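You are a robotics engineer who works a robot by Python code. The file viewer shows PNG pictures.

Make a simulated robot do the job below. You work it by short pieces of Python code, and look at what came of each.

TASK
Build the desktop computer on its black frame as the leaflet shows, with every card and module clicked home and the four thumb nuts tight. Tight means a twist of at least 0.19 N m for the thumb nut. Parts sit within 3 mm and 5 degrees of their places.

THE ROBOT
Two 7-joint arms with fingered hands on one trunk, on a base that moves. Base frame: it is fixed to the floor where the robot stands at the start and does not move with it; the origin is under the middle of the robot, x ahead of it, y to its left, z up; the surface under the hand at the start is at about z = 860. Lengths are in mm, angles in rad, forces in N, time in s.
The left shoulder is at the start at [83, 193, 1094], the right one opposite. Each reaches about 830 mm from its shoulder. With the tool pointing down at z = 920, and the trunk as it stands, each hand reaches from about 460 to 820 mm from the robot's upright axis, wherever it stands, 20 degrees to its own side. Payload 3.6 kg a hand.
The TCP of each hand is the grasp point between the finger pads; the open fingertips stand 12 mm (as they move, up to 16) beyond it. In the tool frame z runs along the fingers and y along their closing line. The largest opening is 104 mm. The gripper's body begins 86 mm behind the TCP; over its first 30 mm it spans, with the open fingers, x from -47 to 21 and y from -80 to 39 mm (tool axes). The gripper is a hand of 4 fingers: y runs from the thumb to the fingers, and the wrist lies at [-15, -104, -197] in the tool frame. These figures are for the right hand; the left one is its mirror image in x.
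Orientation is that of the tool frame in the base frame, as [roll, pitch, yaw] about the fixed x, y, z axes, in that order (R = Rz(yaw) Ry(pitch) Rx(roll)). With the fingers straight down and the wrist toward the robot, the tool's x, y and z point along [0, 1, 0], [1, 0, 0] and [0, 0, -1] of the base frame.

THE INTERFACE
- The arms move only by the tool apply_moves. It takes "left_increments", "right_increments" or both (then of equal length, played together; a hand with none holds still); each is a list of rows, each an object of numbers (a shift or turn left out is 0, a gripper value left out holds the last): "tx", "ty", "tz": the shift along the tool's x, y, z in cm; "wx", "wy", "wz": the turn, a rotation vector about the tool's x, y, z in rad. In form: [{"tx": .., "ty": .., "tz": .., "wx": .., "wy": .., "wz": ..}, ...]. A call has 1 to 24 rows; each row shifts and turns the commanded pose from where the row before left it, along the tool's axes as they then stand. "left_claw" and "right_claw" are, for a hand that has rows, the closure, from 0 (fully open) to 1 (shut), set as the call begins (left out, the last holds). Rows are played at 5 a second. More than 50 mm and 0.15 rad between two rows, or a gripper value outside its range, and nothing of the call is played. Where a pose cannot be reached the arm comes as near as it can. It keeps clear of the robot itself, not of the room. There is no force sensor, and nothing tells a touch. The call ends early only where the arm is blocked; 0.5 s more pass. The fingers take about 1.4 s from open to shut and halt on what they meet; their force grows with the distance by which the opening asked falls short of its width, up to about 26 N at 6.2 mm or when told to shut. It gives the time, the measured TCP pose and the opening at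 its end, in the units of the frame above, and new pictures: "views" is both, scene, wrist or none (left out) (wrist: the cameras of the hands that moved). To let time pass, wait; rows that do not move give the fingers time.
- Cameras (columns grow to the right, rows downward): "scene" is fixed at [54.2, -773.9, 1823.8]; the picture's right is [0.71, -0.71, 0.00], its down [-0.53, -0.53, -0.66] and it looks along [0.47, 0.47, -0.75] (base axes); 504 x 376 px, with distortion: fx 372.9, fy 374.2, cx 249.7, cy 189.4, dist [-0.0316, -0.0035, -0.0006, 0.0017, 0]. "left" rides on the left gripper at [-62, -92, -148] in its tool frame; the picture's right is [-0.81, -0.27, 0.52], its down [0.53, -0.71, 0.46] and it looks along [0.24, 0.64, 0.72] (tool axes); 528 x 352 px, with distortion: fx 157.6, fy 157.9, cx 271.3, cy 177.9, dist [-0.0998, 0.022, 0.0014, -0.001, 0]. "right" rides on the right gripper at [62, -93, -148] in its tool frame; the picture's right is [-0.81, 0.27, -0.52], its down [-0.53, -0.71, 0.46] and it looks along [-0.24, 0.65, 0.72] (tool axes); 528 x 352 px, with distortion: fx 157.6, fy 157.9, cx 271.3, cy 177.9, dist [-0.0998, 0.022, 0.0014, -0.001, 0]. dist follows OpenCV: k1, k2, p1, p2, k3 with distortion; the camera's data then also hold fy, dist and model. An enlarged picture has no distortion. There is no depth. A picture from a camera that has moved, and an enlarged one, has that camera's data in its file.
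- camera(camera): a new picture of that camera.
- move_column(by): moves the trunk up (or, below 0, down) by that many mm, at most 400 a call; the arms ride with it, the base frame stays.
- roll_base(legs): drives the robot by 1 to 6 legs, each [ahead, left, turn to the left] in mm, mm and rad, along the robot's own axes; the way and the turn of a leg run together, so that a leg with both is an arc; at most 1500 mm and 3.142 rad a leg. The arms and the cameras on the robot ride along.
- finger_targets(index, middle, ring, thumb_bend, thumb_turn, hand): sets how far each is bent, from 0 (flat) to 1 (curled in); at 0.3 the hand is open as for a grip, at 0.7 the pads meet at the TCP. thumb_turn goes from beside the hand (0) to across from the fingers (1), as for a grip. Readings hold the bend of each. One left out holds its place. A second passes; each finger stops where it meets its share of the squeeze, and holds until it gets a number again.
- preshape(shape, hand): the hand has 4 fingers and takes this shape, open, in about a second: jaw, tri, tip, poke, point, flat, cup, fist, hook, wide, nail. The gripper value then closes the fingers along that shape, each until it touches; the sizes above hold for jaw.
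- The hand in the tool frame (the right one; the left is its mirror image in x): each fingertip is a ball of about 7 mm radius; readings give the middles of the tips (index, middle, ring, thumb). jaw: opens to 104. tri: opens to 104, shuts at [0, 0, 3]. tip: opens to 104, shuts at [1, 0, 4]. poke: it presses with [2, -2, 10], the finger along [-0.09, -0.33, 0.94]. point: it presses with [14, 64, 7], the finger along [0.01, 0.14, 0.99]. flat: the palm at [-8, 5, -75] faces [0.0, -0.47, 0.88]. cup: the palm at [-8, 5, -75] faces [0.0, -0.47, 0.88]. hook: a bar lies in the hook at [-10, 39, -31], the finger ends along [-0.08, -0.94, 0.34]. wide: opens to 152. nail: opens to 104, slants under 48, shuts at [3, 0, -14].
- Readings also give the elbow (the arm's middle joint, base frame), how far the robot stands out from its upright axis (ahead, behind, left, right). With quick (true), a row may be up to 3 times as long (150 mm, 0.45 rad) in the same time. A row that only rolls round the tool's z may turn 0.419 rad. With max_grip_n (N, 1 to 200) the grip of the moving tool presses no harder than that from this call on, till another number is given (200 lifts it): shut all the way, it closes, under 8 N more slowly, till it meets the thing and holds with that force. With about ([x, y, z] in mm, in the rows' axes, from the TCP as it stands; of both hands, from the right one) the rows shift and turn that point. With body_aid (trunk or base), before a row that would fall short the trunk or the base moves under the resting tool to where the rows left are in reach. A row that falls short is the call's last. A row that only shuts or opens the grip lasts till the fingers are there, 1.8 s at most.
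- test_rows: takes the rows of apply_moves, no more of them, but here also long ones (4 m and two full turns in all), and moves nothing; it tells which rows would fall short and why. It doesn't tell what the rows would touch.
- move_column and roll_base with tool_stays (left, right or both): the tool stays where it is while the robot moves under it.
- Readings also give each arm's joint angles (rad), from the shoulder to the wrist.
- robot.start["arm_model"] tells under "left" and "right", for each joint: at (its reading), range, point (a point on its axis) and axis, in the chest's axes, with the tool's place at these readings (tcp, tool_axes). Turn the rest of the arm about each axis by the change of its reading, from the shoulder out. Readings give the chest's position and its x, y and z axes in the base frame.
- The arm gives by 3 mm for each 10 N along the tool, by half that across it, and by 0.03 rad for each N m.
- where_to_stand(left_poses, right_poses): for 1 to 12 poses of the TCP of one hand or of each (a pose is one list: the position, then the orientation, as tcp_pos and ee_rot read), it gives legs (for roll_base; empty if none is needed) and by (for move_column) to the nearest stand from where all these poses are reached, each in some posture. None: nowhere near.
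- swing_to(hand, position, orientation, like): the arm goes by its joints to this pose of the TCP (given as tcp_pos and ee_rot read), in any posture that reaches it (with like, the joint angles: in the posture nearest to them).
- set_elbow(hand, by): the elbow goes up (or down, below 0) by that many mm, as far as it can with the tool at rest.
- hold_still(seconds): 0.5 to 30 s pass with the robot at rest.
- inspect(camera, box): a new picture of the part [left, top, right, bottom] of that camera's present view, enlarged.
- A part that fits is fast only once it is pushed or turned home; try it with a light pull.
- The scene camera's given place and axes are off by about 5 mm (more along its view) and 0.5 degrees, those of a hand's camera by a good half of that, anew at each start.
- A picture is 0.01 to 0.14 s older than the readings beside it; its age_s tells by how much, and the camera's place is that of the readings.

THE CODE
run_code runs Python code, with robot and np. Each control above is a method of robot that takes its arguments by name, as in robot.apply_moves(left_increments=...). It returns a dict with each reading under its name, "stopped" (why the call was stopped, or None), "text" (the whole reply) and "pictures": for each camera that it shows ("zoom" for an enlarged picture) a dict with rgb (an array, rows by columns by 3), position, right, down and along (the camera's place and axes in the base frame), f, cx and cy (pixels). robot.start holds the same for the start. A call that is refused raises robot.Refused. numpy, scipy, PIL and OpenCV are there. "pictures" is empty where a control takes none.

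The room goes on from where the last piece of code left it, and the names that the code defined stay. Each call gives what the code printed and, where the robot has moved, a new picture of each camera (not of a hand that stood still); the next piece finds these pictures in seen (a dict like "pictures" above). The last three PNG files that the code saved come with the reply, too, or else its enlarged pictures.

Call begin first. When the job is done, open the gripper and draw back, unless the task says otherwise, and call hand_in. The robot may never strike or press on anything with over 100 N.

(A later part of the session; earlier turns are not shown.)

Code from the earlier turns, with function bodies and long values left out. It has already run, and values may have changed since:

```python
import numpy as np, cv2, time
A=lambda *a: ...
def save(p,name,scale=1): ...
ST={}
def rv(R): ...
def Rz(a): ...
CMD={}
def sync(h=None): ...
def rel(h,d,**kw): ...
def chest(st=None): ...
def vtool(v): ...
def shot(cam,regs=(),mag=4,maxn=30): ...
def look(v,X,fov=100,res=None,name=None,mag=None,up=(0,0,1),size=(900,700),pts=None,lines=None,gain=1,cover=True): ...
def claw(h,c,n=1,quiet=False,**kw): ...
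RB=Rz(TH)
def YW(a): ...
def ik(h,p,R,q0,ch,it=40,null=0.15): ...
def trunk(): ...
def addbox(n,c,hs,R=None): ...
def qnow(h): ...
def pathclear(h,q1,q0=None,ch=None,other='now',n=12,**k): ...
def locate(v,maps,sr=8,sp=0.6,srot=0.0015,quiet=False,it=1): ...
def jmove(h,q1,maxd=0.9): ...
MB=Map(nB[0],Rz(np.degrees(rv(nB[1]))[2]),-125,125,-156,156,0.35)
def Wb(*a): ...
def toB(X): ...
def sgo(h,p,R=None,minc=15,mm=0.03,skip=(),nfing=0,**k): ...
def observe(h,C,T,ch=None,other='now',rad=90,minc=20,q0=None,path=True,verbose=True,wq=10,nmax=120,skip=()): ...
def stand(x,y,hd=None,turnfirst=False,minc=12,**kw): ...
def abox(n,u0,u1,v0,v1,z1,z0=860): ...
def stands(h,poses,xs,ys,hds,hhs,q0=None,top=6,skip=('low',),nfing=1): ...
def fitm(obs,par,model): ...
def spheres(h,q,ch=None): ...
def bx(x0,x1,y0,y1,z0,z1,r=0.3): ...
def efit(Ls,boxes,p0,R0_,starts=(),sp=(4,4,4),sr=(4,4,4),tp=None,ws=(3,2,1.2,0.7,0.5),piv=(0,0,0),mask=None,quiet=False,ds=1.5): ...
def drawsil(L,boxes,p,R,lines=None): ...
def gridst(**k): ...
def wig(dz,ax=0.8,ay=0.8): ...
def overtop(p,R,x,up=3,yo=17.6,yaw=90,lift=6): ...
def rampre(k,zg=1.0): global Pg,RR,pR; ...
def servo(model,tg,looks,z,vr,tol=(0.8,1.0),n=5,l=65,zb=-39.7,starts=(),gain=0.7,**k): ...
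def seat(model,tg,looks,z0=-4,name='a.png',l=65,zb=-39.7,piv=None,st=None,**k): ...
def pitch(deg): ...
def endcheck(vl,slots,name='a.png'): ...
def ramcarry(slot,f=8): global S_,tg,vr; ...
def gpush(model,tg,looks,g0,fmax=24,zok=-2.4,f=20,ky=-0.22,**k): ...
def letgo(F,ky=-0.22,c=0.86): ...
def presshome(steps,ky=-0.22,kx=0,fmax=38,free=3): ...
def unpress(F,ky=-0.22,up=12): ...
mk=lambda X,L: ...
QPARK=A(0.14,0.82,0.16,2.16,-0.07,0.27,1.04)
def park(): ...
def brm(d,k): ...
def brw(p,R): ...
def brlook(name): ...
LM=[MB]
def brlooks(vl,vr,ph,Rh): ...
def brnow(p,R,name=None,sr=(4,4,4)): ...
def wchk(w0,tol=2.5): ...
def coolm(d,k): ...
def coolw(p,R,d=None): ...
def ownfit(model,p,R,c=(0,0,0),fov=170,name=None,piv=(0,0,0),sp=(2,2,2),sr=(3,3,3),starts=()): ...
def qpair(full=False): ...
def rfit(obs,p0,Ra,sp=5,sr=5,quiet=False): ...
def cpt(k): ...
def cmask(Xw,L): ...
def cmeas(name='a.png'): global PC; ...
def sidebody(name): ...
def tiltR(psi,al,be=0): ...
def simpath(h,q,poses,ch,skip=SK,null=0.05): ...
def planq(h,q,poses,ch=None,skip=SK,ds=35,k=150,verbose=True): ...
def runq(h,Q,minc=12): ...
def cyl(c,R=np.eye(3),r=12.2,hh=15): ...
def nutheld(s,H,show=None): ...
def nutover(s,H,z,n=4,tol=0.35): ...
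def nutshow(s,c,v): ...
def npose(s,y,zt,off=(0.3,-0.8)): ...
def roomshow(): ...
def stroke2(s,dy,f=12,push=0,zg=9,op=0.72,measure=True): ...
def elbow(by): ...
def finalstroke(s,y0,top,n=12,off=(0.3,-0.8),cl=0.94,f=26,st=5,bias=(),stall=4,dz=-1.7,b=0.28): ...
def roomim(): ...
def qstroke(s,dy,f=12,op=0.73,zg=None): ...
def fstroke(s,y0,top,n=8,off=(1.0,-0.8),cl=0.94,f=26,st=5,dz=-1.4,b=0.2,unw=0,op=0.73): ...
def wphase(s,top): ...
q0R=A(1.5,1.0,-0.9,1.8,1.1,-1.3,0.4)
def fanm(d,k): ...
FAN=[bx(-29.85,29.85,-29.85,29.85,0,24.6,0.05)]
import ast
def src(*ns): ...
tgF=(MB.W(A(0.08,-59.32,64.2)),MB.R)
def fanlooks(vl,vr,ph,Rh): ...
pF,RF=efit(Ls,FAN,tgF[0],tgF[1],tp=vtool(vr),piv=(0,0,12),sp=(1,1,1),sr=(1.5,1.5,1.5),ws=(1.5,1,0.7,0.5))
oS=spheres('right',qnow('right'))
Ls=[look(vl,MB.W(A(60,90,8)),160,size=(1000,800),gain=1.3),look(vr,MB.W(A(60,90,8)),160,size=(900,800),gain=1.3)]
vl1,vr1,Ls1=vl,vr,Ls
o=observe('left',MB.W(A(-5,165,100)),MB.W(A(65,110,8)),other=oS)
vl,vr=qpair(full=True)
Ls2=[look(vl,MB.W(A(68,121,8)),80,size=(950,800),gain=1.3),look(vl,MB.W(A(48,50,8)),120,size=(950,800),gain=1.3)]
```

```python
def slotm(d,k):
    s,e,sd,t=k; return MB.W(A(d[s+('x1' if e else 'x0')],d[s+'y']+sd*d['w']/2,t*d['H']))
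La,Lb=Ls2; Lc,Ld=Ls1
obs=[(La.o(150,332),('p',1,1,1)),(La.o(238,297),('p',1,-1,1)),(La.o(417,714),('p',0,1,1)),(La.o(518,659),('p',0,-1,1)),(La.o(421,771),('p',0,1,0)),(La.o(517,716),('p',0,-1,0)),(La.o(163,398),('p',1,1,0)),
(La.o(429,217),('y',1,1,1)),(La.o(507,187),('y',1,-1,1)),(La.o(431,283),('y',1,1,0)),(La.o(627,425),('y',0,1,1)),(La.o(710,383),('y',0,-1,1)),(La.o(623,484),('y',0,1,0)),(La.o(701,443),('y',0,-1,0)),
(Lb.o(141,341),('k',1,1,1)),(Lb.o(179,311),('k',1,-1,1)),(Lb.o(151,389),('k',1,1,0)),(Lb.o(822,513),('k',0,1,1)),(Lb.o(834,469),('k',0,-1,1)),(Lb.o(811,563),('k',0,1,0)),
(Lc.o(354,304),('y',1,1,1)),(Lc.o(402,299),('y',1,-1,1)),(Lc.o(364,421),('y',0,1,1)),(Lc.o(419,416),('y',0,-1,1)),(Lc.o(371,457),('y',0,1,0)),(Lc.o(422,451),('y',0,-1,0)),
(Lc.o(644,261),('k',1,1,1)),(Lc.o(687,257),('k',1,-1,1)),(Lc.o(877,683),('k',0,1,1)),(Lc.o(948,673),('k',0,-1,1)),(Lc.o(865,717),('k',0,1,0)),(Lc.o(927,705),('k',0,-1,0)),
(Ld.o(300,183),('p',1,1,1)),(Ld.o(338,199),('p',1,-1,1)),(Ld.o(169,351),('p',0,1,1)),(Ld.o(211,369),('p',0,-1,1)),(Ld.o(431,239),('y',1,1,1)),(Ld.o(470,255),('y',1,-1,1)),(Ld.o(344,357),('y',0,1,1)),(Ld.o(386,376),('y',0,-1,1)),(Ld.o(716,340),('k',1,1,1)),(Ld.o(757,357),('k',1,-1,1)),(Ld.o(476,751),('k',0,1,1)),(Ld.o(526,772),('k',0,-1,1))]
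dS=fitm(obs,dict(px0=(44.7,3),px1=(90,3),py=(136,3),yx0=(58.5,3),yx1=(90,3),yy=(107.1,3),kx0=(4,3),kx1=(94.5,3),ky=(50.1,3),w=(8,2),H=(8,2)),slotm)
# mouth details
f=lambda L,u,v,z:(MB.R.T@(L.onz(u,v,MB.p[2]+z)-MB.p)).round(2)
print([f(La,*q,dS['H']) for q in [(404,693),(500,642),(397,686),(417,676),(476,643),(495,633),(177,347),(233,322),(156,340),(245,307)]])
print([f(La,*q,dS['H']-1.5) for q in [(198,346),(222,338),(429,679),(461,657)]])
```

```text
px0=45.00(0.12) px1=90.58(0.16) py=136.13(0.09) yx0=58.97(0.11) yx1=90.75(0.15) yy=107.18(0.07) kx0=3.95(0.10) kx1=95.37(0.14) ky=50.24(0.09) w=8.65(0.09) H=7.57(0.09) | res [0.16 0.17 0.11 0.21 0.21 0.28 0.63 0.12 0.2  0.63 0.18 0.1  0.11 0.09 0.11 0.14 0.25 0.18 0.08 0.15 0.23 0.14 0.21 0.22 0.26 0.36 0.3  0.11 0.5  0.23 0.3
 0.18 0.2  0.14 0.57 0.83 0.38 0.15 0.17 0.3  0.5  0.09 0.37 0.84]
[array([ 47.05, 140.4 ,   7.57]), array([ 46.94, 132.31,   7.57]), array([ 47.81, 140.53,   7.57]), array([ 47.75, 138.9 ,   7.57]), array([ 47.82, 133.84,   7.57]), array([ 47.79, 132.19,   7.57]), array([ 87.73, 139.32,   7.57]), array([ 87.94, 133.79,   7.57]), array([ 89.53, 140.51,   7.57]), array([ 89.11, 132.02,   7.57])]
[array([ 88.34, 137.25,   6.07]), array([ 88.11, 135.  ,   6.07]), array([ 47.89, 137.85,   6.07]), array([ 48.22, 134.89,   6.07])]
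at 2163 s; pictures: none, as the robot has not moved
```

```python
SLOT={'p':(67.79,136.13,45.6),'y':(74.86,107.18,31.8),'k':(49.66,50.24,91.4)}; HS=7.57
rel('right',(0,0,30),quiet=True)
Tb=MB.W(A(25,-230,5))
for C in [(-110,-190,150),(-60,-310,150),(-100,-260,130)]:
    o=observe('right',MB.W(A(*C)),Tb)
```

```text
614 cands
sc-17 q [ 1.74  0.69 -1.53  1.87  0.29 -1.56  0.6 ] tcp [ 470. -303.  983.] z [ 0.33 -0.67 -0.66] cam [ 323. -201. 1030.] clr 66 low path 34 cool2 m0.45
sc-16 q [ 1.59  0.67 -1.33  1.85  0.26 -1.44  0.41] tcp [ 482. -280.  976.] z [ 0.4  -0.6  -0.69] cam [ 323. -201. 1030.] clr 60 low path 32 cool2 m0.56
sc-16 q [ 2.07  0.65 -1.94  1.87  0.46 -1.49  0.87] tcp [ 468. -307.  984.] z [ 0.31 -0.68 -0.66] cam [ 323. -201. 1030.] clr 67 low path 37 cool2 m0.52
1568 cands
sc4 q [ 1.61  1.02 -1.42  1.68  0.13 -0.48  0.99] tcp [ 544. -343.  983.] z [ 0.62 -0.04 -0.78] cam [ 365. -324. 1030.] clr 45 low path 31 cool2 m0.83
sc5 q [ 1.72  0.88 -1.45  1.69  0.41 -0.98  0.05] tcp [ 539. -370.  986.] z [ 0.55 -0.6  -0.58] cam [ 365. -324. 1030.] clr 37 gpu path 36 cool2 m0.82
sc44 q [ 1.67  0.98 -1.46  1.64  0.61 -0.49  1.01] tcp [ 527. -311.  962.] z [ 0.38  0.2  -0.9 ] cam [ 372. -302. 1064.] clr 31 low path 24 cool2 m0.87
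1117 cands
sc-7 q [ 1.6   0.82 -1.39  1.82  0.34 -0.98  0.05] tcp [ 508. -285.  964.] z [ 0.64 -0.47 -0.61] cam [ 328. -271. 1010.] clr 48 low path 30 cool2 m0.69
sc-6 q [ 1.7   0.87 -1.53  1.87  0.26 -1.38  0.58] tcp [ 476. -374.  963.] z [ 0.33 -0.67 -0.66] cam [ 328. -271. 1010.] clr 46 gpu path 35 cool2 m0.62
sc-5 q [ 1.71  0.92 -1.58  1.94 -0.12 -0.94  0.62] tcp [ 512. -292. 1019.] z [ 0.78 -0.4  -0.47] cam [ 328. -271. 1010.] clr 85 low path 38 cool2 m0.57
at 2163 s; pictures: scene, right
```

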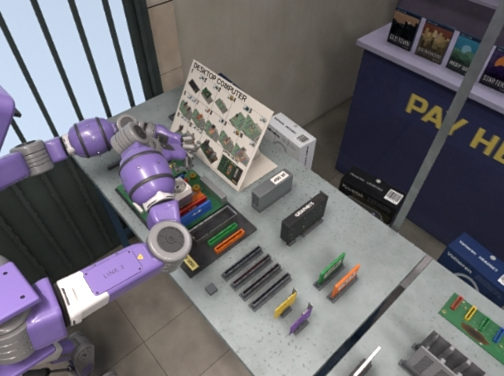

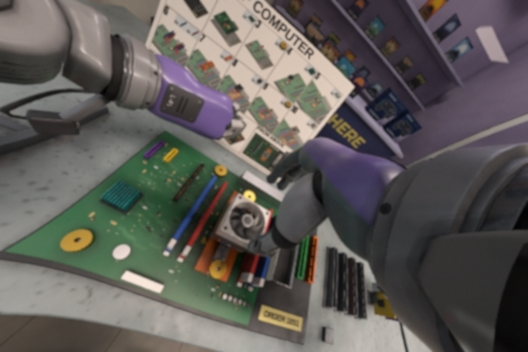

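```python
claw('right',0.72,n=2,quiet=True)
print(len(LM),[len(M.pts()) for M in LM])
def rview(C,T,regs=(),hh='right',minc=22):
    o=observe(hh,C,T,verbose=False,minc=minc); print(o[0][1].round(2),'clr',o[0][5],'path',o[0][6])
    assert o[0][6][0]>12
    ok=jmove(hh,o[0][1]); sync(); v=shot(hh,[M.pts() for M in LM],3,maxn=8); locate(v,LM); return v
vb1=rview(MB.W(A(-110,-190,150)),Tb)
Lb1=look(vb1,MB.W(A(15,-230,5)),190,size=(1300,1100),gain=1.3); save(Lb1.im,'a.png')
vb2=rview(MB.W(A(-60,-310,150)),Tb)
Lb2=look(vb2,MB.W(A(15,-230,5)),220,size=(1400,1100),gain=1.3); save(Lb2.im,'b.png')
```

```text
1 [2880]
[ 1.74  0.69 -1.53  1.87  0.29 -1.56  0.6 ] clr (np.float64(67.30726278915061), 'low') path (np.float64(35.59691529918105), 'cool2')
r t2166 p [ 469.4 -302.8  984.1] err [-0.6  0.4  1.3] [-0.  -0.1  0.1] w 30.4 q [ 1.75  0.7  -1.53  1.88  0.29 -1.56  0.6 ] 
locate: few matches 0
[ 2.    0.77 -1.9   1.8   0.2  -0.81 -0.46] clr (np.float64(72.30536668707553), 'low') path (np.float64(70.3669082939774), 'low')
r t2168 p [ 512.3 -288.7  999.1] err [-0.6 -0.3  0.2] [-0.5 -0.1  0. ] w 30.4 q [ 1.87  0.73 -1.72  1.84  0.24 -1.19  0.07] 
r t2169 p [ 539.5 -266.4 1015.4] err [-0.5 -1.1 -1.2] [-0.3  0.   0.2] w 30.4 q [ 2.    0.77 -1.9   1.8   0.2  -0.82 -0.47] 
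locate: few matches 4
at 2169 s; pictures: scene, right, a.png, b.png
```

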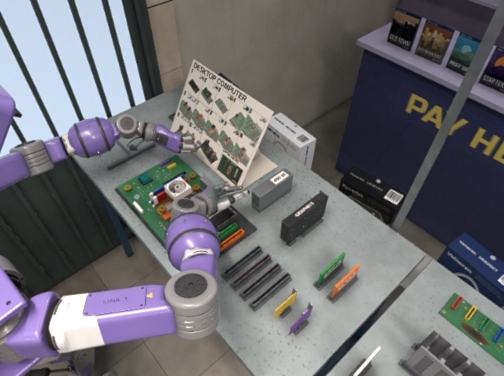

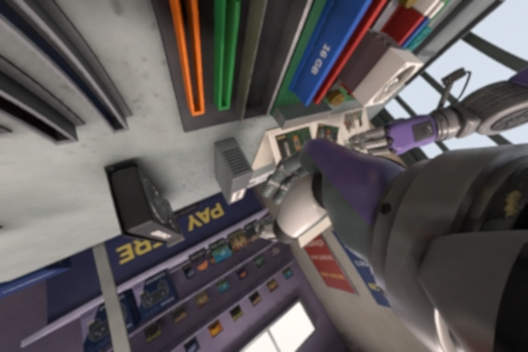

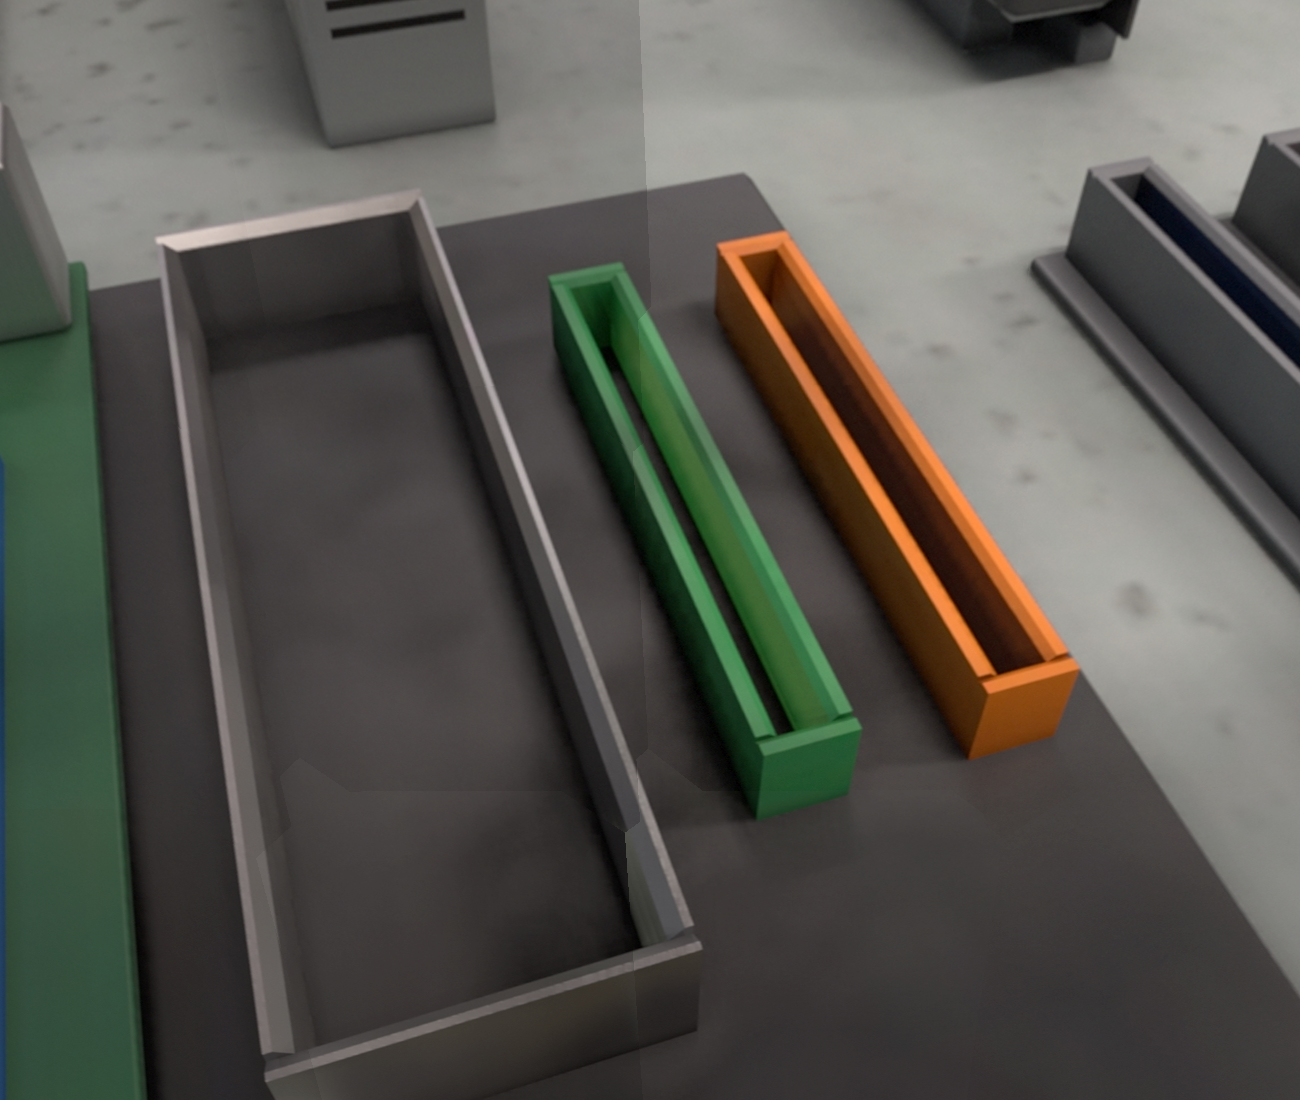

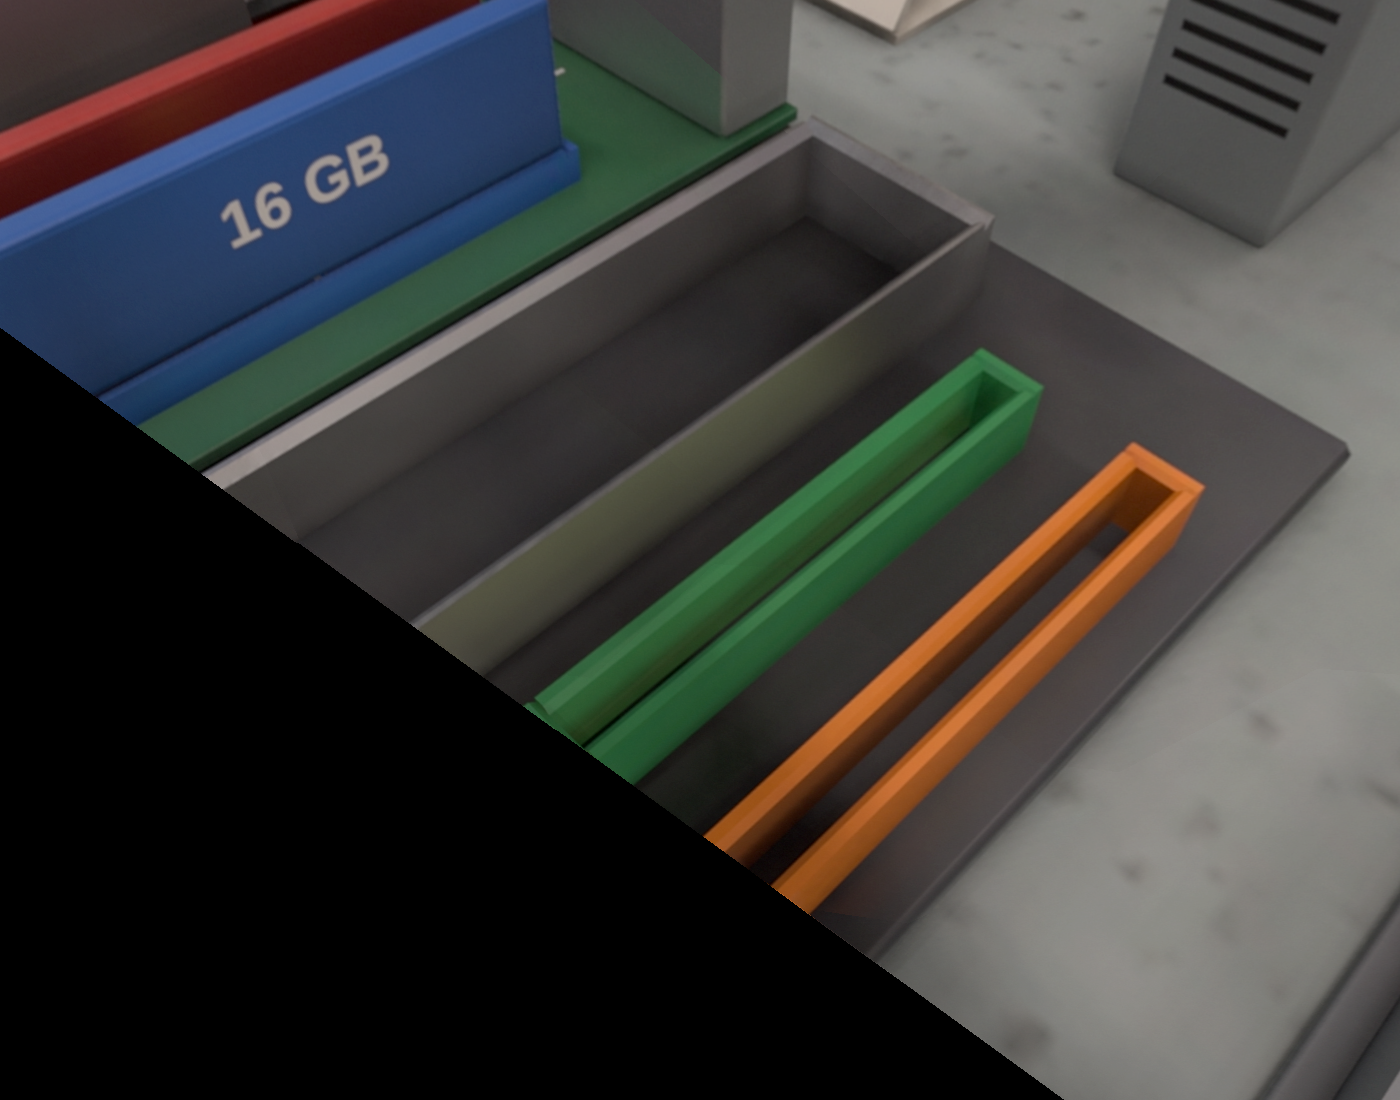

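```python
def baym(d,k):
    s,e,sd,t=k
    if s=='b': return MB.W(A(d['bx1'] if e else d['bx0'],d['by']+sd*d['bw']/2,d['bH'] if t else d['z0']))
    return MB.W(A(d['x1'] if e else d['x0'],d[s+'y']+sd*d['w']/2,d['H'] if t else d['z0']))
La,Lb=Lb1,Lb2
obs=[(La.o(157,239),('b',1,1,1)),(La.o(419,190),('b',1,-1,1)),(La.o(266,1080),('b',0,1,1)),(La.o(702,947),('b',0,-1,1)),(La.o(697,1029),('b',0,-1,0)),
(La.o(549,277),('g',1,1,1)),(La.o(623,263),('g',1,-1,1)),(La.o(763,755),('g',0,1,1)),(La.o(861,727),('g',0,-1,1)),(La.o(757,818),('g',0,1,0)),(La.o(848,793),('g',0,-1,0)),(La.o(555,348),('g',1,1,0)),
(La.o(717,244),('o',1,1,1)),(La.o(786,232),('o',1,-1,1)),(La.o(989,693),('o',0,1,1)),(La.o(1079,667),('o',0,-1,1)),(La.o(971,758),('o',0,1,0)),(La.o(1055,736),('o',0,-1,0)),(La.o(715,314),('o',1,1,0)),
(Lb.o(811,116),('b',1,1,1)),(Lb.o(995,217),('b',1,-1,1)),(Lb.o(981,348),('g',1,1,1)),(Lb.o(1044,386),('g',1,-1,1)),(Lb.o(1031,443),('g',1,-1,0)),(Lb.o(1132,442),('o',1,1,1)),(Lb.o(1204,488),('o',1,-1,1)),(Lb.o(1177,541),('o',1,-1,0))]
dB=fitm(obs,dict(bx0=(-50,8),bx1=(108,8),by=(-195,8),bw=(46,5),bH=(9,4),x0=(-22,8),x1=(85,8),gy=(-245,8),oy=(-277,8),w=(13,3),H=(4,4),z0=(-10.8,1)),baym)
src('locate','reprior','vtool')
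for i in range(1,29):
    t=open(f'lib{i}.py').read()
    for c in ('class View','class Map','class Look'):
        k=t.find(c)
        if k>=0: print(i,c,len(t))
```

```text
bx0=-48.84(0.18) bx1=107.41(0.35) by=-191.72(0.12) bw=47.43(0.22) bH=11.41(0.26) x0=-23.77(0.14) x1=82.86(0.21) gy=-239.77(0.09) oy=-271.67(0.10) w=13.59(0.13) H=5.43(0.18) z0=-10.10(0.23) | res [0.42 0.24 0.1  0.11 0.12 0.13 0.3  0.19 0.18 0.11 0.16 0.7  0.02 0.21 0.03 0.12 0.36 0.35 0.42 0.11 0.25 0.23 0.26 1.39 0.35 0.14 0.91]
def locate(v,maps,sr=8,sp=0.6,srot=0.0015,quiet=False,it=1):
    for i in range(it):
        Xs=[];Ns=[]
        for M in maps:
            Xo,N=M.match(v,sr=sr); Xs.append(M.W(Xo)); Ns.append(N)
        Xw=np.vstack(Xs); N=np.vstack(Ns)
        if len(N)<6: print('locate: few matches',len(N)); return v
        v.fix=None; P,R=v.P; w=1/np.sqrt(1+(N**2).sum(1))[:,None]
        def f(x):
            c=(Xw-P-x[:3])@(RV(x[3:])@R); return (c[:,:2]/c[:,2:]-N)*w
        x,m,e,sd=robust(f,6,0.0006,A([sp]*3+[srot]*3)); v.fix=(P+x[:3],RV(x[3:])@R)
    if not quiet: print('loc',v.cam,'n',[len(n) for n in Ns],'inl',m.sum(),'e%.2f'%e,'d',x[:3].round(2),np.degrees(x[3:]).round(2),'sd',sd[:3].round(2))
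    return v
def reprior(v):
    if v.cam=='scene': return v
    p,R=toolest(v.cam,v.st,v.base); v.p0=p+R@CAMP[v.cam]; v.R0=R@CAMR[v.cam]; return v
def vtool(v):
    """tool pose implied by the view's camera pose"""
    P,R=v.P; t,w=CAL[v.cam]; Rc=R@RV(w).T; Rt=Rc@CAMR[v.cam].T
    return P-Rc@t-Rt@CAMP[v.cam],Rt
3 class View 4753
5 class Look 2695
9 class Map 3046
at 2169 s; pictures: none, as the robot has not moved
```

```python
for i in (3,5,9):
    t=open(f'lib{i}.py').read()
    for nd in ast.parse(t).body:
        if isinstance(nd,ast.ClassDef) and nd.name in('Look',): print(ast.get_source_segment(t,nd))
R90=YW(90)
_=stands('right',[(Wb(455,-572,925),R90),(Wb(455,-520,925),R90),(Wb(455,-520,1030),R90)],(-220,-180,-140,-100),(-550,-450,-350,-250),(-15,0,15),(trunk(),),q0=A(q0R) if 'q0R' in globals() else None,skip=('low','cards'))
print()
_=stands('right',[(MB.W(A(65,136,63)),R90),(MB.W(A(65,136,150)),R90),(MB.W(A(30,65,90)),R90)],(-180,-140,-100,-50),(-150,-50,50,150),(-15,0,15),(trunk(),),q0=A(q0R) if 'q0R' in globals() else None,skip=('low',))
```

```text
class Look:
    def __init__(s,v,G,im,X,x,y,z,d,res,size):
        s.v=v; s.im=im; s.res=res; s.size=size; P,R=v.P
        s.Rl=R.T@np.stack([x,y,z],1); s.f=d/res
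    def n(s,u,w):
        d=s.Rl@A((u+.5-s.size[0]/2)/s.f,(w+.5-s.size[1]/2)/s.f,1); return d[:2]/d[2]
    def o(s,u,w): return (s.v,s.n(u,w))
    def onz(s,u,w,z): return s.v.onz(s.n(u,w),z)
    def px(s,X):
        P,R=s.v.P; c=(np.asarray(X,float)-P)@R@s.Rl
        return c[...,:2]/c[...,2:]*s.f+A(s.size)/2-.5
    def draw(s,pts=None,lines=None):
        im=s.im.copy()
        for i,l in enumerate(lines or []):
            c=(255,0,255)
            if isinstance(l,tuple): l,c=l
            cv2.polylines(im,[np.round(s.px(np.asarray(l))*16).astype(np.int32)],False,c,1,cv2.LINE_AA,4)
        for p in (pts if pts is not None else []):
            q=s.px(p); a,b=int(round(q[0])),int(round(q[1])); cv2.drawMarker(im,(a,b),(255,0,255),cv2.MARKER_CROSS,9,1)
        return im
    def save(s,name,pts=None,lines=None): save(s.draw(pts,lines),name)
89 (-180, -450, 15, 112.0) m0.63 clr 89 drives [ 1.42  0.99 -0.94  1.33  1.8  -1.29 -1.08]
89 (-140, -450, 15, 112.0) m0.66 clr 89 drives [ 1.32  1.11 -0.91  1.55  1.82 -1.21 -0.99]
89 (-100, -350, 15, 112.0) m0.63 clr 89 drives [ 1.13  1.38 -0.83  1.59  2.03 -1.19 -1.23]
89 (-100, -350, 0, 112.0) m0.60 clr 89 drives [ 1.46  0.94 -1.    1.4   1.84 -1.36 -1.19]
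89 (-220, -550, 15, 112.0) m0.60 clr 89 bench2 [ 1.56  0.7  -1.01  1.1   1.69 -1.27 -1.01]
88 (-220, -450, 15, 112.0) m0.59 clr 89 drives [ 1.52  0.86 -0.97  1.05  1.79 -1.36 -1.2 ]

76 (-140, 150, 15, 112.0) m0.51 clr 80 cool2 [ 1.63  0.62 -1.02  0.96  1.69 -1.32 -1.04]
76 (-50, 50, 0, 112.0) m0.62 clr 76 cool2 [ 1.67  0.22 -1.2   1.13  1.58 -1.19 -0.73]
75 (-100, 150, 15, 112.0) m0.65 clr 75 cool2 [ 1.56  0.75 -1.02  1.26  1.68 -1.26 -0.88]
75 (-100, 50, 15, 112.0) m0.71 clr 75 cool2 [ 1.62  0.52 -1.08  1.16  1.58 -1.21 -0.76]
74 (-50, 150, 0, 112.0) m0.68 clr 74 cool2 [ 1.63  0.46 -1.14  1.26  1.65 -1.25 -0.84]
73 (-50, 150, 15, 112.0) m0.69 clr 73 cool2 [ 1.48  0.87 -1.01  1.55  1.65 -1.2  -0.73]
at 2169 s; pictures: none, as the robot has not moved
```

```python
print(pathclear('left',QPARK,qnow('left'),chest(),spheres('right',qnow('right'))))
park(); sync()
stand(-110,-330,5)
def rview2(C,T,hh='right',minc=22,**k):
    o=observe(hh,C,T,verbose=False,minc=minc,**k); print(o[0][1].round(2),'cam',toB(o[0][4]).round(),'clr',o[0][5],'path',o[0][6])
    assert o[0][6][0]>12
    ok=jmove(hh,o[0][1]); sync(); return shot(hh)
Tc=Wb(455,-540,905)
for C in [(370,-420,980),(400,-400,1000),(310,-560,990),(380,-690,1000)]:
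    print(C); o=observe('right',Wb(*C),Tc)
```

```text
(np.float64(17.955699553909078), 'low')
park (np.float64(17.955699553909078), 'low')
l t2171 p [474.3  57.9 999.2] err [-1.   0.5 -0.3] [ 0.1  0.  -0.1] w 28.3 q [ 0.82  0.69 -0.43  1.58 -0.6   0.42  0.93] 
l t2172 p [ 327.1  118.4 1091.1] err [-0.6  1.   0.4] [0.  0.1 0.1] w 28.3 q [ 0.13  0.83  0.16  2.16 -0.03  0.27  1.01] 
base [-111.1   -331.6      4.813] t 2175.4 out [694.0, 260.0, 502.0, 463.0] 
(370, -420, 980)
354 cands
sc-2 q [ 1.84  0.8  -1.84  1.99 -0.11 -1.59  0.67] tcp [ 504. -530. 1005.] z [ 0.56 -0.76 -0.33] cam [ 343. -442.  980.] clr 53 cards path 10 gpu m0.41
sc-2 q [ 1.33  0.71 -1.18  1.93 -0.23 -1.55  0.05] tcp [ 507. -528.  993.] z [ 0.5  -0.81 -0.29] cam [ 343. -442.  980.] clr 47 cards path 12 gpu m0.46
sc1 q [ 1.37  0.7  -1.23  1.92 -0.31 -1.85  0.16] tcp [ 474. -571. 1006.] z [ 0.26 -0.93 -0.25] cam [ 343. -442.  980.] clr 53 cards path 13 gpu m0.16
(400, -400, 1000)
264 cands
sc2 q [ 1.44  0.61 -1.22  1.8  -0.28 -1.82  0.12] tcp [ 505. -553. 1026.] z [ 0.26 -0.93 -0.25] cam [ 374. -424. 1000.] clr 76 low path 15 gpu m0.19
sc2 q [ 1.08  0.38 -0.68  1.78 -0.56 -1.61 -0.3 ] tcp [ 511. -548. 1013.] z [ 0.28 -0.92 -0.29] cam [ 374. -424. 1000.] clr 55 low path 23 gpu m0.40
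sc2 q [ 1.41  0.57 -1.13  1.72 -0.12 -1.73 -0.06] tcp [ 517. -542.  993.] z [ 0.27 -0.91 -0.32] cam [ 374. -424. 1000.] clr 45 drives path 15 gpu m0.28
(310, -560, 990)
2479 cands
sc-10 q [ 1.67  1.3  -1.69  2.26 -0.28 -1.01  0.31] tcp [ 458. -589. 1012.] z [ 0.8  -0.55 -0.23] cam [ 274. -578.  990.] clr 60 cards path 10 gpu m0.25
sc-10 q [ 2.11  1.15 -2.21  2.25 -0.23 -1.34  0.3 ] tcp [ 454. -614. 1019.] z [ 0.7  -0.71 -0.08] cam [ 274. -578.  990.] clr 59 cards path 15 gpu m0.26
sc-9 q [ 1.74  1.26 -1.76  2.25 -0.18 -1.3   0.33] tcp [ 448. -639. 1009.] z [ 0.61 -0.76 -0.23] cam [ 274. -578.  990.] clr 57 cards path 13 gpu m0.27
(380, -690, 1000)
2598 cands
sc-8 q [ 2.04  1.42 -1.98  1.79  0.33  0.07 -0.21] tcp [ 508. -642.  996.] z [ 0.91 -0.14 -0.39] cam [ 336. -712. 1000.] clr 46 bench2 path 11 gpu m0.59
sc-8 q [ 1.87  1.44 -1.79  1.81 -0.01  0.15 -0.  ] tcp [ 498. -621. 1000.] z [ 0.94 -0.04 -0.33] cam [ 336. -712. 1000.] clr 46 bench2 path 12 gpu m0.70
sc-7 q [ 1.66  1.43 -1.61  1.92 -0.23 -0.23 -0.15] tcp [ 508. -642. 1006.] z [ 0.97 -0.24 -0.09] cam [ 336. -712. 1000.] clr 43 cards path 13 gpu m0.59
at 2175 s; pictures: scene, right, left
```

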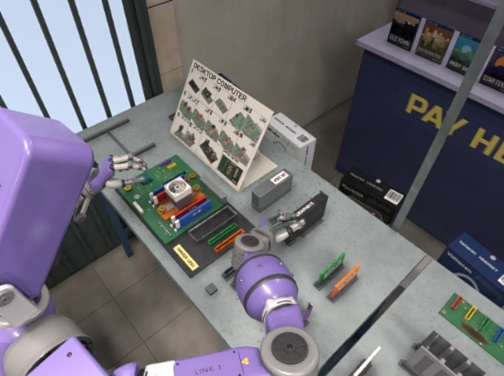

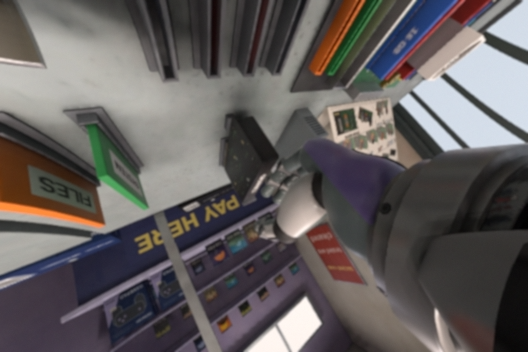

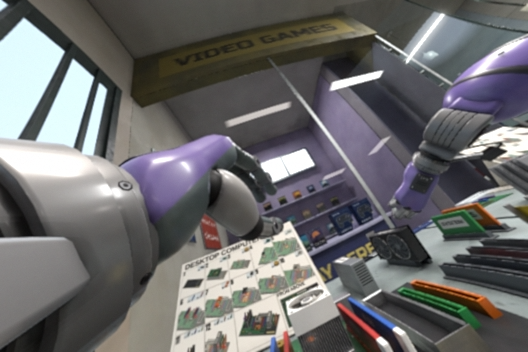

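```python
sgo('right',CMD['right'][0]+A(-50,-30,40),minc=10,quiet=True)
vc1=rview2(Wb(370,-420,980),Tc)
Lc1=look(vc1,Wb(455,-540,905),170,size=(1300,1000),gain=1.3); save(Lc1.im,'a.png')
vc2=rview2(Wb(310,-548,990),Tc)
Lc2=look(vc2,Wb(455,-545,905),130,size=(1100,1000),gain=1.3); save(Lc2.im,'b.png')
vc3=rview2(Wb(400,-690,1000),Tc)
Lc3=look(vc3,Wb(455,-555,905),170,size=(1300,1000),gain=1.3); save(Lc3.im,'c.png')
```

```text
[ 2.04  0.6  -2.09  1.87  0.2  -1.72  0.47] cam [ 370. -420.  980.] clr (np.float64(55.622713205218574), 'low') path (np.float64(46.38654210437609), 'gpu')
r t2178 p [ 522.5 -512.8 1010.5] err [ 1.1  0.7 -0.8] [ 0.4 -0.1 -0.3] w 30.4 q [ 2.02  0.79 -1.94  1.96  0.22 -1.31 -0.07] 
r t2179 p [ 498.3 -536.9 1007.1] err [-2.2  0.4  0.5] [0.  0.2 0.4] w 30.4 q [ 2.    0.63 -2.03  1.88  0.16 -1.72  0.41] 
[ 2.1   1.11 -2.2   2.25 -0.21 -1.38  0.3 ] cam [ 310. -548.  990.] clr (np.float64(59.11223017161829), 'cards') path (np.float64(55.64706929489529), 'drives')
r t2181 p [ 454.3 -601.8 1018.6] err [-0.5  0.2 -0.1] [-0.1 -0.3  0.3] w 30.4 q [ 2.08  1.11 -2.18  2.25 -0.22 -1.37  0.29] 
[ 1.77  1.39 -1.72  1.85 -0.68 -0.11  0.3 ] cam [ 400. -690. 1000.] clr (np.float64(45.69326992320114), 'bench2') path (np.float64(44.68601061632667), 'cards')
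r t2182 p [ 511.5 -590.9 1025.4] err [-1.6 -0.7 -0.6] [ 0.   0.1 -0.1] w 30.6 q [ 1.86  1.26 -1.87  2.05 -0.43 -0.73  0.26] 
r t2184 p [ 518.4 -626.6 1009.5] err [-0.4  0.3 -0.9] [0.1 0.1 0.2] w 30.6 q [ 1.78  1.4  -1.72  1.85 -0.66 -0.11  0.28]
at 2183 s; pictures: scene, right, a.png, b.png, c.png
```

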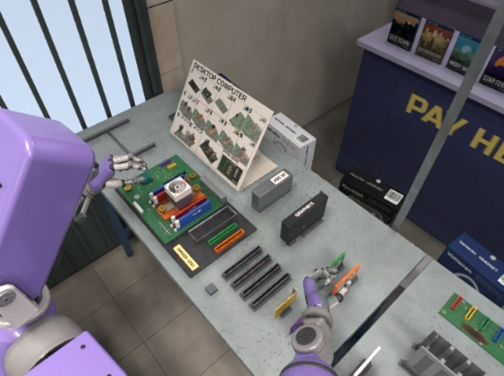

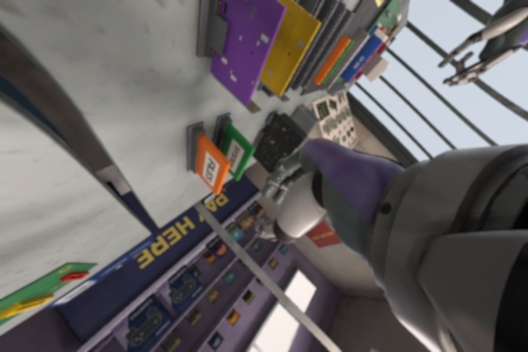

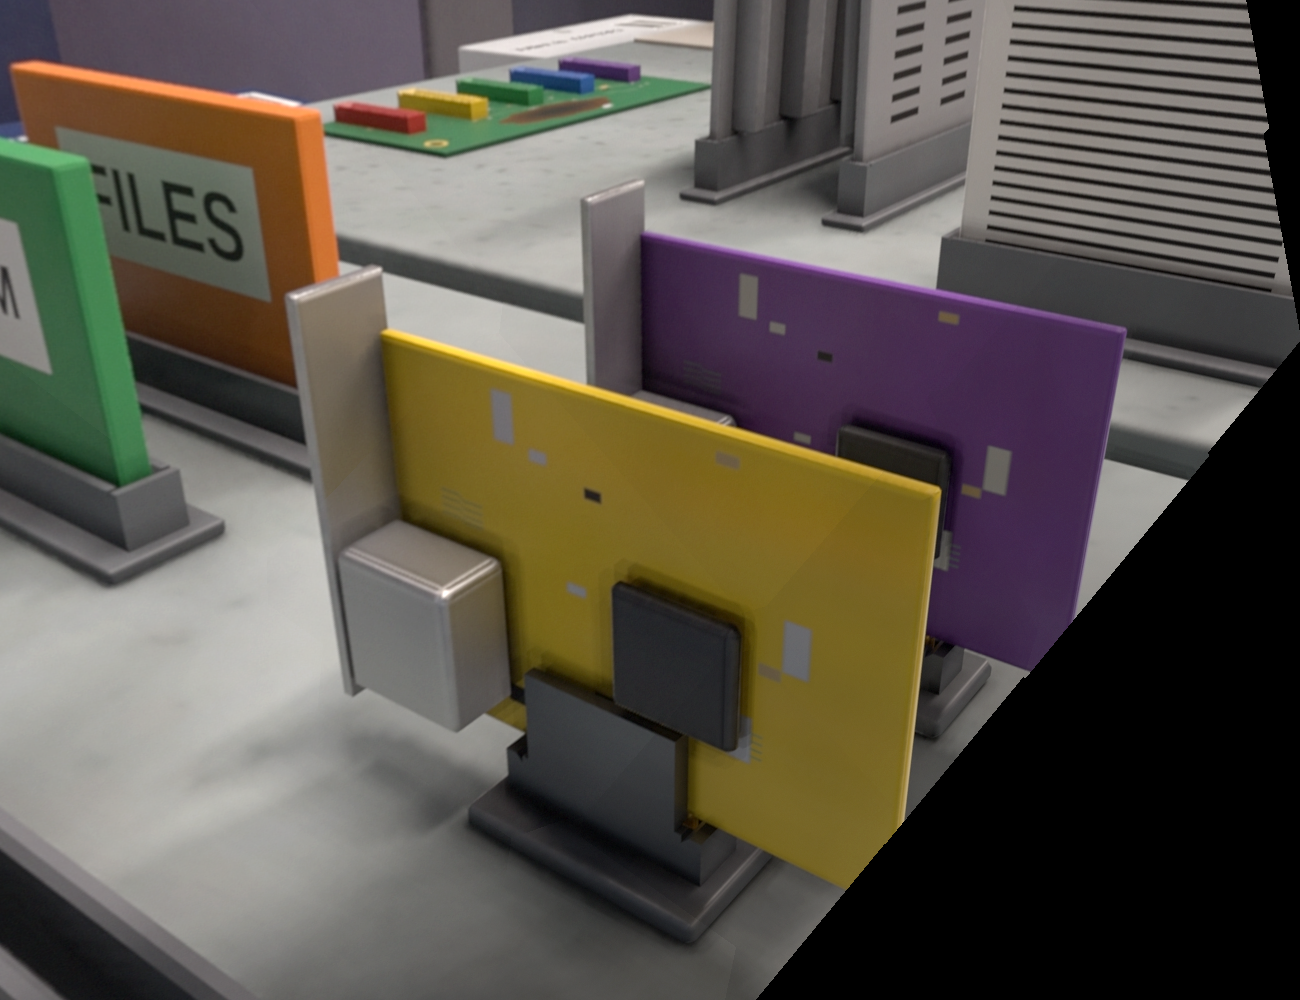

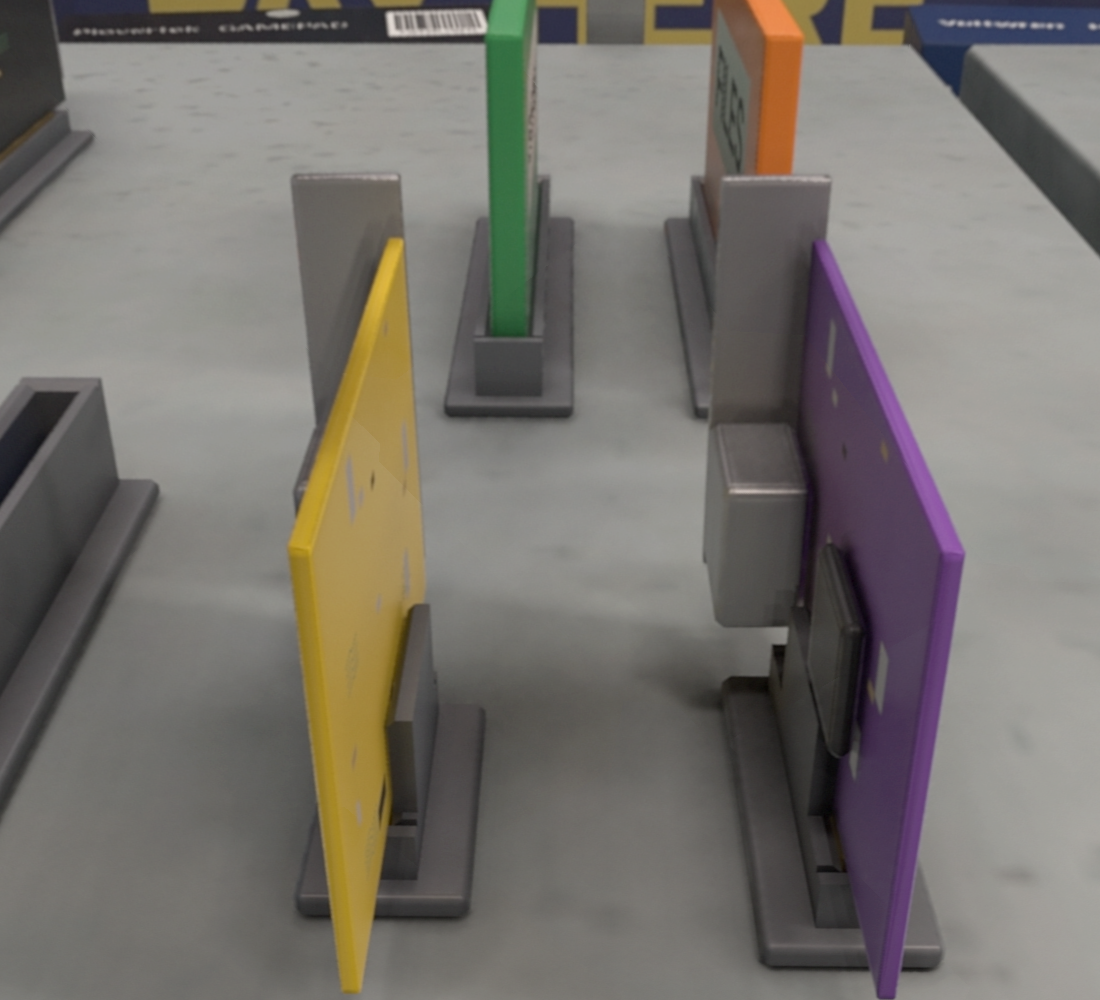

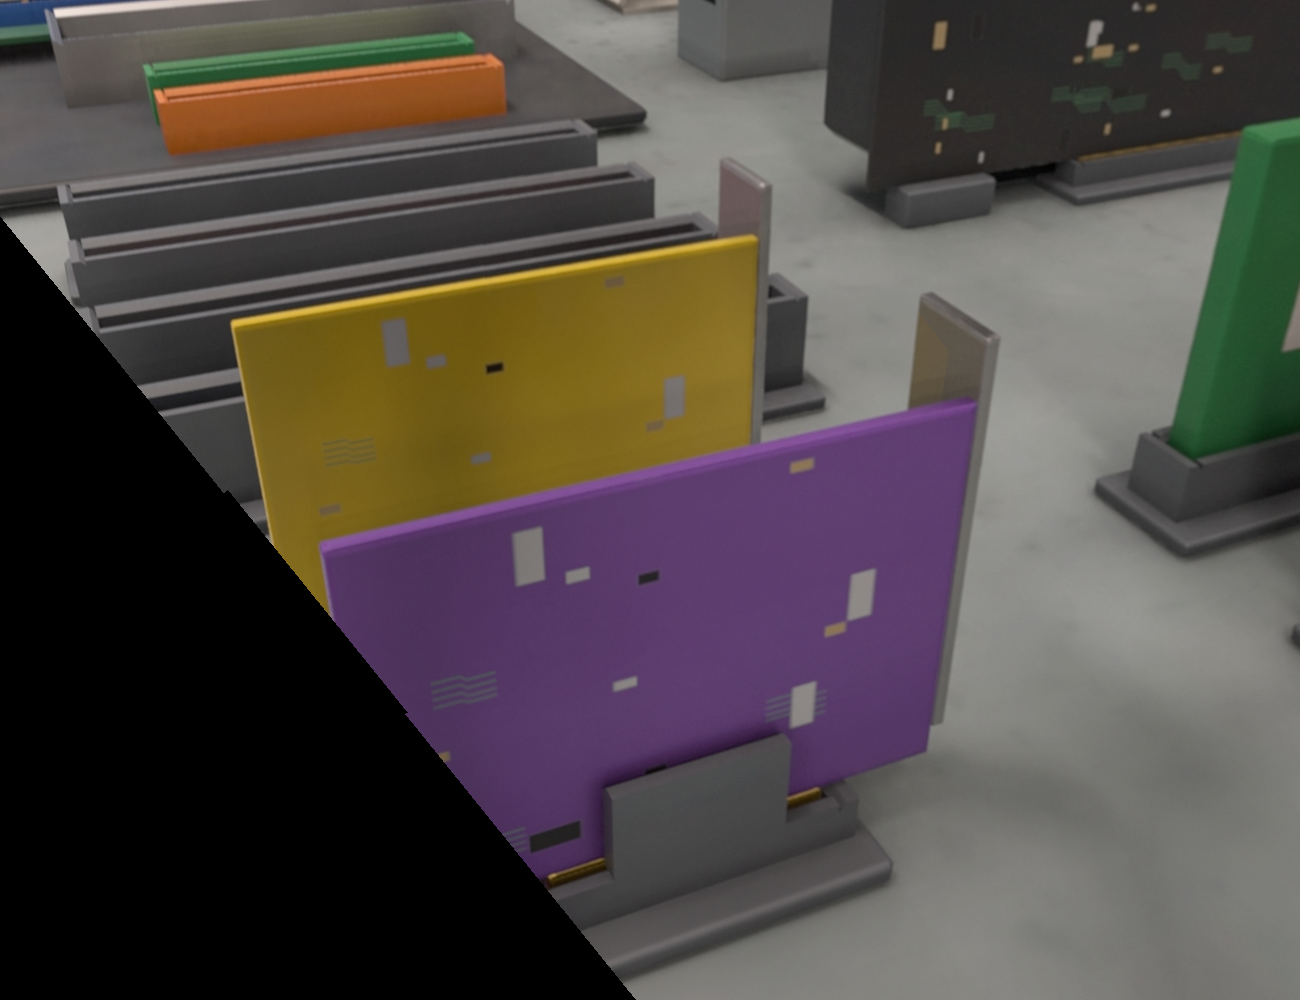

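```python
def cardm(d,k):
    c,x,y,z=k
    X={'n':0,'f':d['L'],'ff':d['L']+d['bt'],'t0':d['t0'],'t1':d['t1']}[x]; Y={'+':d['t']/2,'-':-d['t']/2,'b':d['bw']}[y]; Z={'0':0,'T':d['H'],'B':d['bH'],'b0':d['b0']}[z]
    return Wb(d[c+'u'],d[c+'v'],d['z0'])+RB@Rz(d[c+'yaw'])@A(X,Y+Z*np.radians(d[c+'r']),Z)
L1,L2,L3=Lc1,Lc2,Lc3
obs=[(L1.o(936,492),('y','n','+','T')),(L1.o(381,334),('y','f','+','T')),(L1.o(297,301),('y','f','b','B')),(L1.o(383,270),('y','f','-','B')),(L1.o(286,295),('y','ff','b','B')),
(L1.o(1119,331),('p','n','+','T')),(L1.o(642,236),('p','f','+','T')),(L1.o(591,205),('p','f','b','B')),(L1.o(645,183),('p','f','-','B')),(L1.o(1031,669),('p','n','+','0')),(L1.o(351,697),('y','f','b','b0')),
(L2.o(288,549),('y','n','+','T')),(L2.o(310,550),('y','n','-','T')),(L2.o(389,238),('y','f','+','T')),(L2.o(404,238),('y','f','-','T')),(L2.o(342,992),('y','n','+','0')),(L2.o(362,992),('y','n','-','0')),(L2.o(291,180),('y','f','b','B')),(L2.o(402,180),('y','f','-','B')),
(L2.o(941,554),('p','n','+','T')),(L2.o(965,554),('p','n','-','T')),(L2.o(811,241),('p','f','+','T')),(L2.o(827,241),('p','f','-','T')),(L2.o(880,998),('p','n','+','0')),(L2.o(896,998),('p','n','-','0')),(L2.o(721,181),('p','f','b','B')),(L2.o(831,181),('p','f','-','B')),
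(L3.o(236,326),('y','n','-','T')),(L3.o(758,239),('y','f','-','T')),(L3.o(328,552),('p','n','-','T')),(L3.o(977,405),('p','f','-','T')),(L3.o(926,752),('p','f','-','0')),(L3.o(988,343),('p','f','-','B')),(L3.o(920,299),('p','f','b','B')),(L3.o(932,724),('p','f','-','b0')),(L3.o(822,789),('p','t1','-','0')),(L3.o(549,877),('p','t0','-','0'))]
dC=fitm(obs,dict(yu=(410,8),yv=(-520,8),pu=(410,8),pv=(-572,8),z0=(874,5),L=(80,5),H=(56,6),bH=(65,6),b0=(4,3),bt=(2,1),bw=(13,3),t=(2,0.5),t0=(20,8),t1=(60,8),yyaw=(0,2),pyaw=(0,2),yr=(0,2),pr=(0,2)),cardm)
# yellow tab: holder ends
for q in [(507,753),(700,845),(690,828),(469,808),(693,931)]: print(toB(L1.onz(*q,873)).round(1),toB(L1.onz(*q,863)).round(1))
```

```text
yu=410.13(0.15) yv=-525.31(0.17) pu=410.17(0.14) pv=-580.43(0.15) z0=872.17(0.18) L=75.11(0.15) H=53.85(0.19) bH=61.67(0.20) b0=4.59(0.30) bt=2.18(0.40) bw=12.98(0.16) t=1.90(0.13) t0=19.90(0.29) t1=58.08(0.31) yyaw=0.20(0.17) pyaw=0.02(0.15) yr=0.31(0.23) pr=0.94(0.19) | res [0.84 0.06 0.13 0.36 0.23 0.61 0.41 0.36 0.22 3.89 0.23 0.31 0.39 0.32 0.33 0.12 0.22 0.15 0.28 0.26 0.17 0.38 0.27 0.15 0.31 0.32 0.42 0.31 0.5  0.5  0.73
 0.61 0.7  1.06 0.21 0.43 0.22]
[ 463.2 -518.9  873. ] [ 471.9 -527.9  863. ]
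[ 432.5 -519.8  873. ] [ 438.4 -528.8  863. ]
[ 435.2 -521.5  873. ] [ 441.4 -530.7  863. ]
[ 459.8 -508.   873. ] [ 468.2 -515.9  863. ]
[ 425.4 -508.   873. ] [ 430.7 -515.9  863. ]
at 2183 s; pictures: none, as the robot has not moved
```

```python
def cardmodel(tl,xc=38.6,th=6.5):
    return [bx(-xc,75.1-xc,-0.95,0.95,0,53.9,0.2),bx(75.1-xc,77.2-xc,-1,13,4.6,61.7,0.3),bx(75.1-xc-16,75.1-xc,0.95,12.8,4.6,22,1.0),bx(-tl/2,tl/2,-0.9,0.9,-th,0,0.1)]
CY=cardmodel(24.6); CP=cardmodel(38.4)
pY=Wb(dC['yu']+38.6,dC['yv'],dC['z0']); RY=RB.copy()
pP=Wb(dC['pu']+38.6,dC['pv'],dC['z0']); RP=RB.copy()
abox('cards',408,490,-583,-511,934)
h='right'
pg=pY+RB@A(2,0,53.9-10+3.5); print(pg,np.degrees(rv(RB)),np.degrees(rv(YW(90)@YW(0).T)),YW(0)[:,1])
q,m,_=ik('right',pg+A(0,0,70),R90,A(1.3,1.1,-0.9,1.5,1.85,-1.25,-1.15),chest()); print(q.round(2),m,pathclear('right',q,qnow('right'),chest(),spheres('left',qnow('left'))))
```

```text
[ 417.052 -552.427  919.569] [ 0.    0.   -3.58] [ 0.  0. 90.] [ 0.997 -0.071  0.   ]
[ 1.63  1.06 -1.08  1.5   1.93 -1.38 -1.04] 0.629931692681784 (np.float64(14.376166072349513), 'drives')
at 2183 s; pictures: none, as the robot has not moved
```

```python
T90=A([[-1,0,0],[0,1,0],[0,0,-1]]).astype(float); RG=RB@T90
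sgo('right',CMD['right'][0]+A(-20,0,45),quiet=True)
q,m,_=ik('right',pg+A(0,0,90),RG,A(1.5,1.06,-1.0,1.5,1.9,-1.38,-1.04),chest()); pc=pathclear('right',q,qnow('right'),chest(),spheres('left',qnow('left'))); print(q.round(2),m,pc)
if pc[0]>25:
    jmove('right',q); sync(); claw('right',0.8,n=2,quiet=True)
    sgo('right',pg+A(0,0,35),RG,quiet=True,nfing=1)
    v=shot('right'); L=look(v,pY+A(0,0,30),170,size=(1200,950),gain=1.3)
    p_,R_=efit([L],CY,pY,RY,gridst(x=(-1.5,0,1.5),y=(-1.5,0,1.5)),tp=vtool(v),piv=(0,0,27),sp=(2,2,1),sr=(1,0.5,1)); print(toB(p_),np.degrees(rv(RB.T@R_)))
    save(drawsil(L,CY,p_,R_),'a.png'); print(toB(vtool(v)[0]),toB(CMD['right'][0]))
```

```text
[ 1.71  1.07 -1.13  1.5   1.97 -1.4  -1.04] 0.6120061442628317 (np.float64(45.76887888792565), 'cards')
r t2186 p [ 542.4 -699.3 1060.3] err [-0.2 -0.2  0.7] [-0.1 -0.1  0.2] w 30.6 q [ 2.25  1.34 -1.96  1.83  0.62 -0.54 -0.51] 
r t2187 p [ 504.3 -667.1  999.4] err [-2.5  0.2 -0.7] [-0.2  0.   0.2] w 30.6 q [ 1.97  1.21 -1.52  1.67  1.29 -0.98 -0.77] 
r t2188 p [ 416.7 -552.5  999.6] err [-0.7 -0.1  0.5] [-0.1 -0.3  0.1] w 30.6 q [ 1.68  1.06 -1.09  1.5   1.95 -1.4  -1.03] 
efit [np.float64(0.57)] [ 0.26 -0.6  -0.17  0.89 -0.07 -0.04] others [np.float64(0.57), np.float64(0.57), np.float64(0.57), np.float64(0.57), np.float64(0.57), np.float64(0.57)]
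[ 449.023 -525.488  871.998] [ 0.887 -0.07  -0.045]
[ 449.167 -526.023  955.54 ] [ 450.733 -525.307  954.569]
at 2191 s; pictures: scene, right, a.png
```

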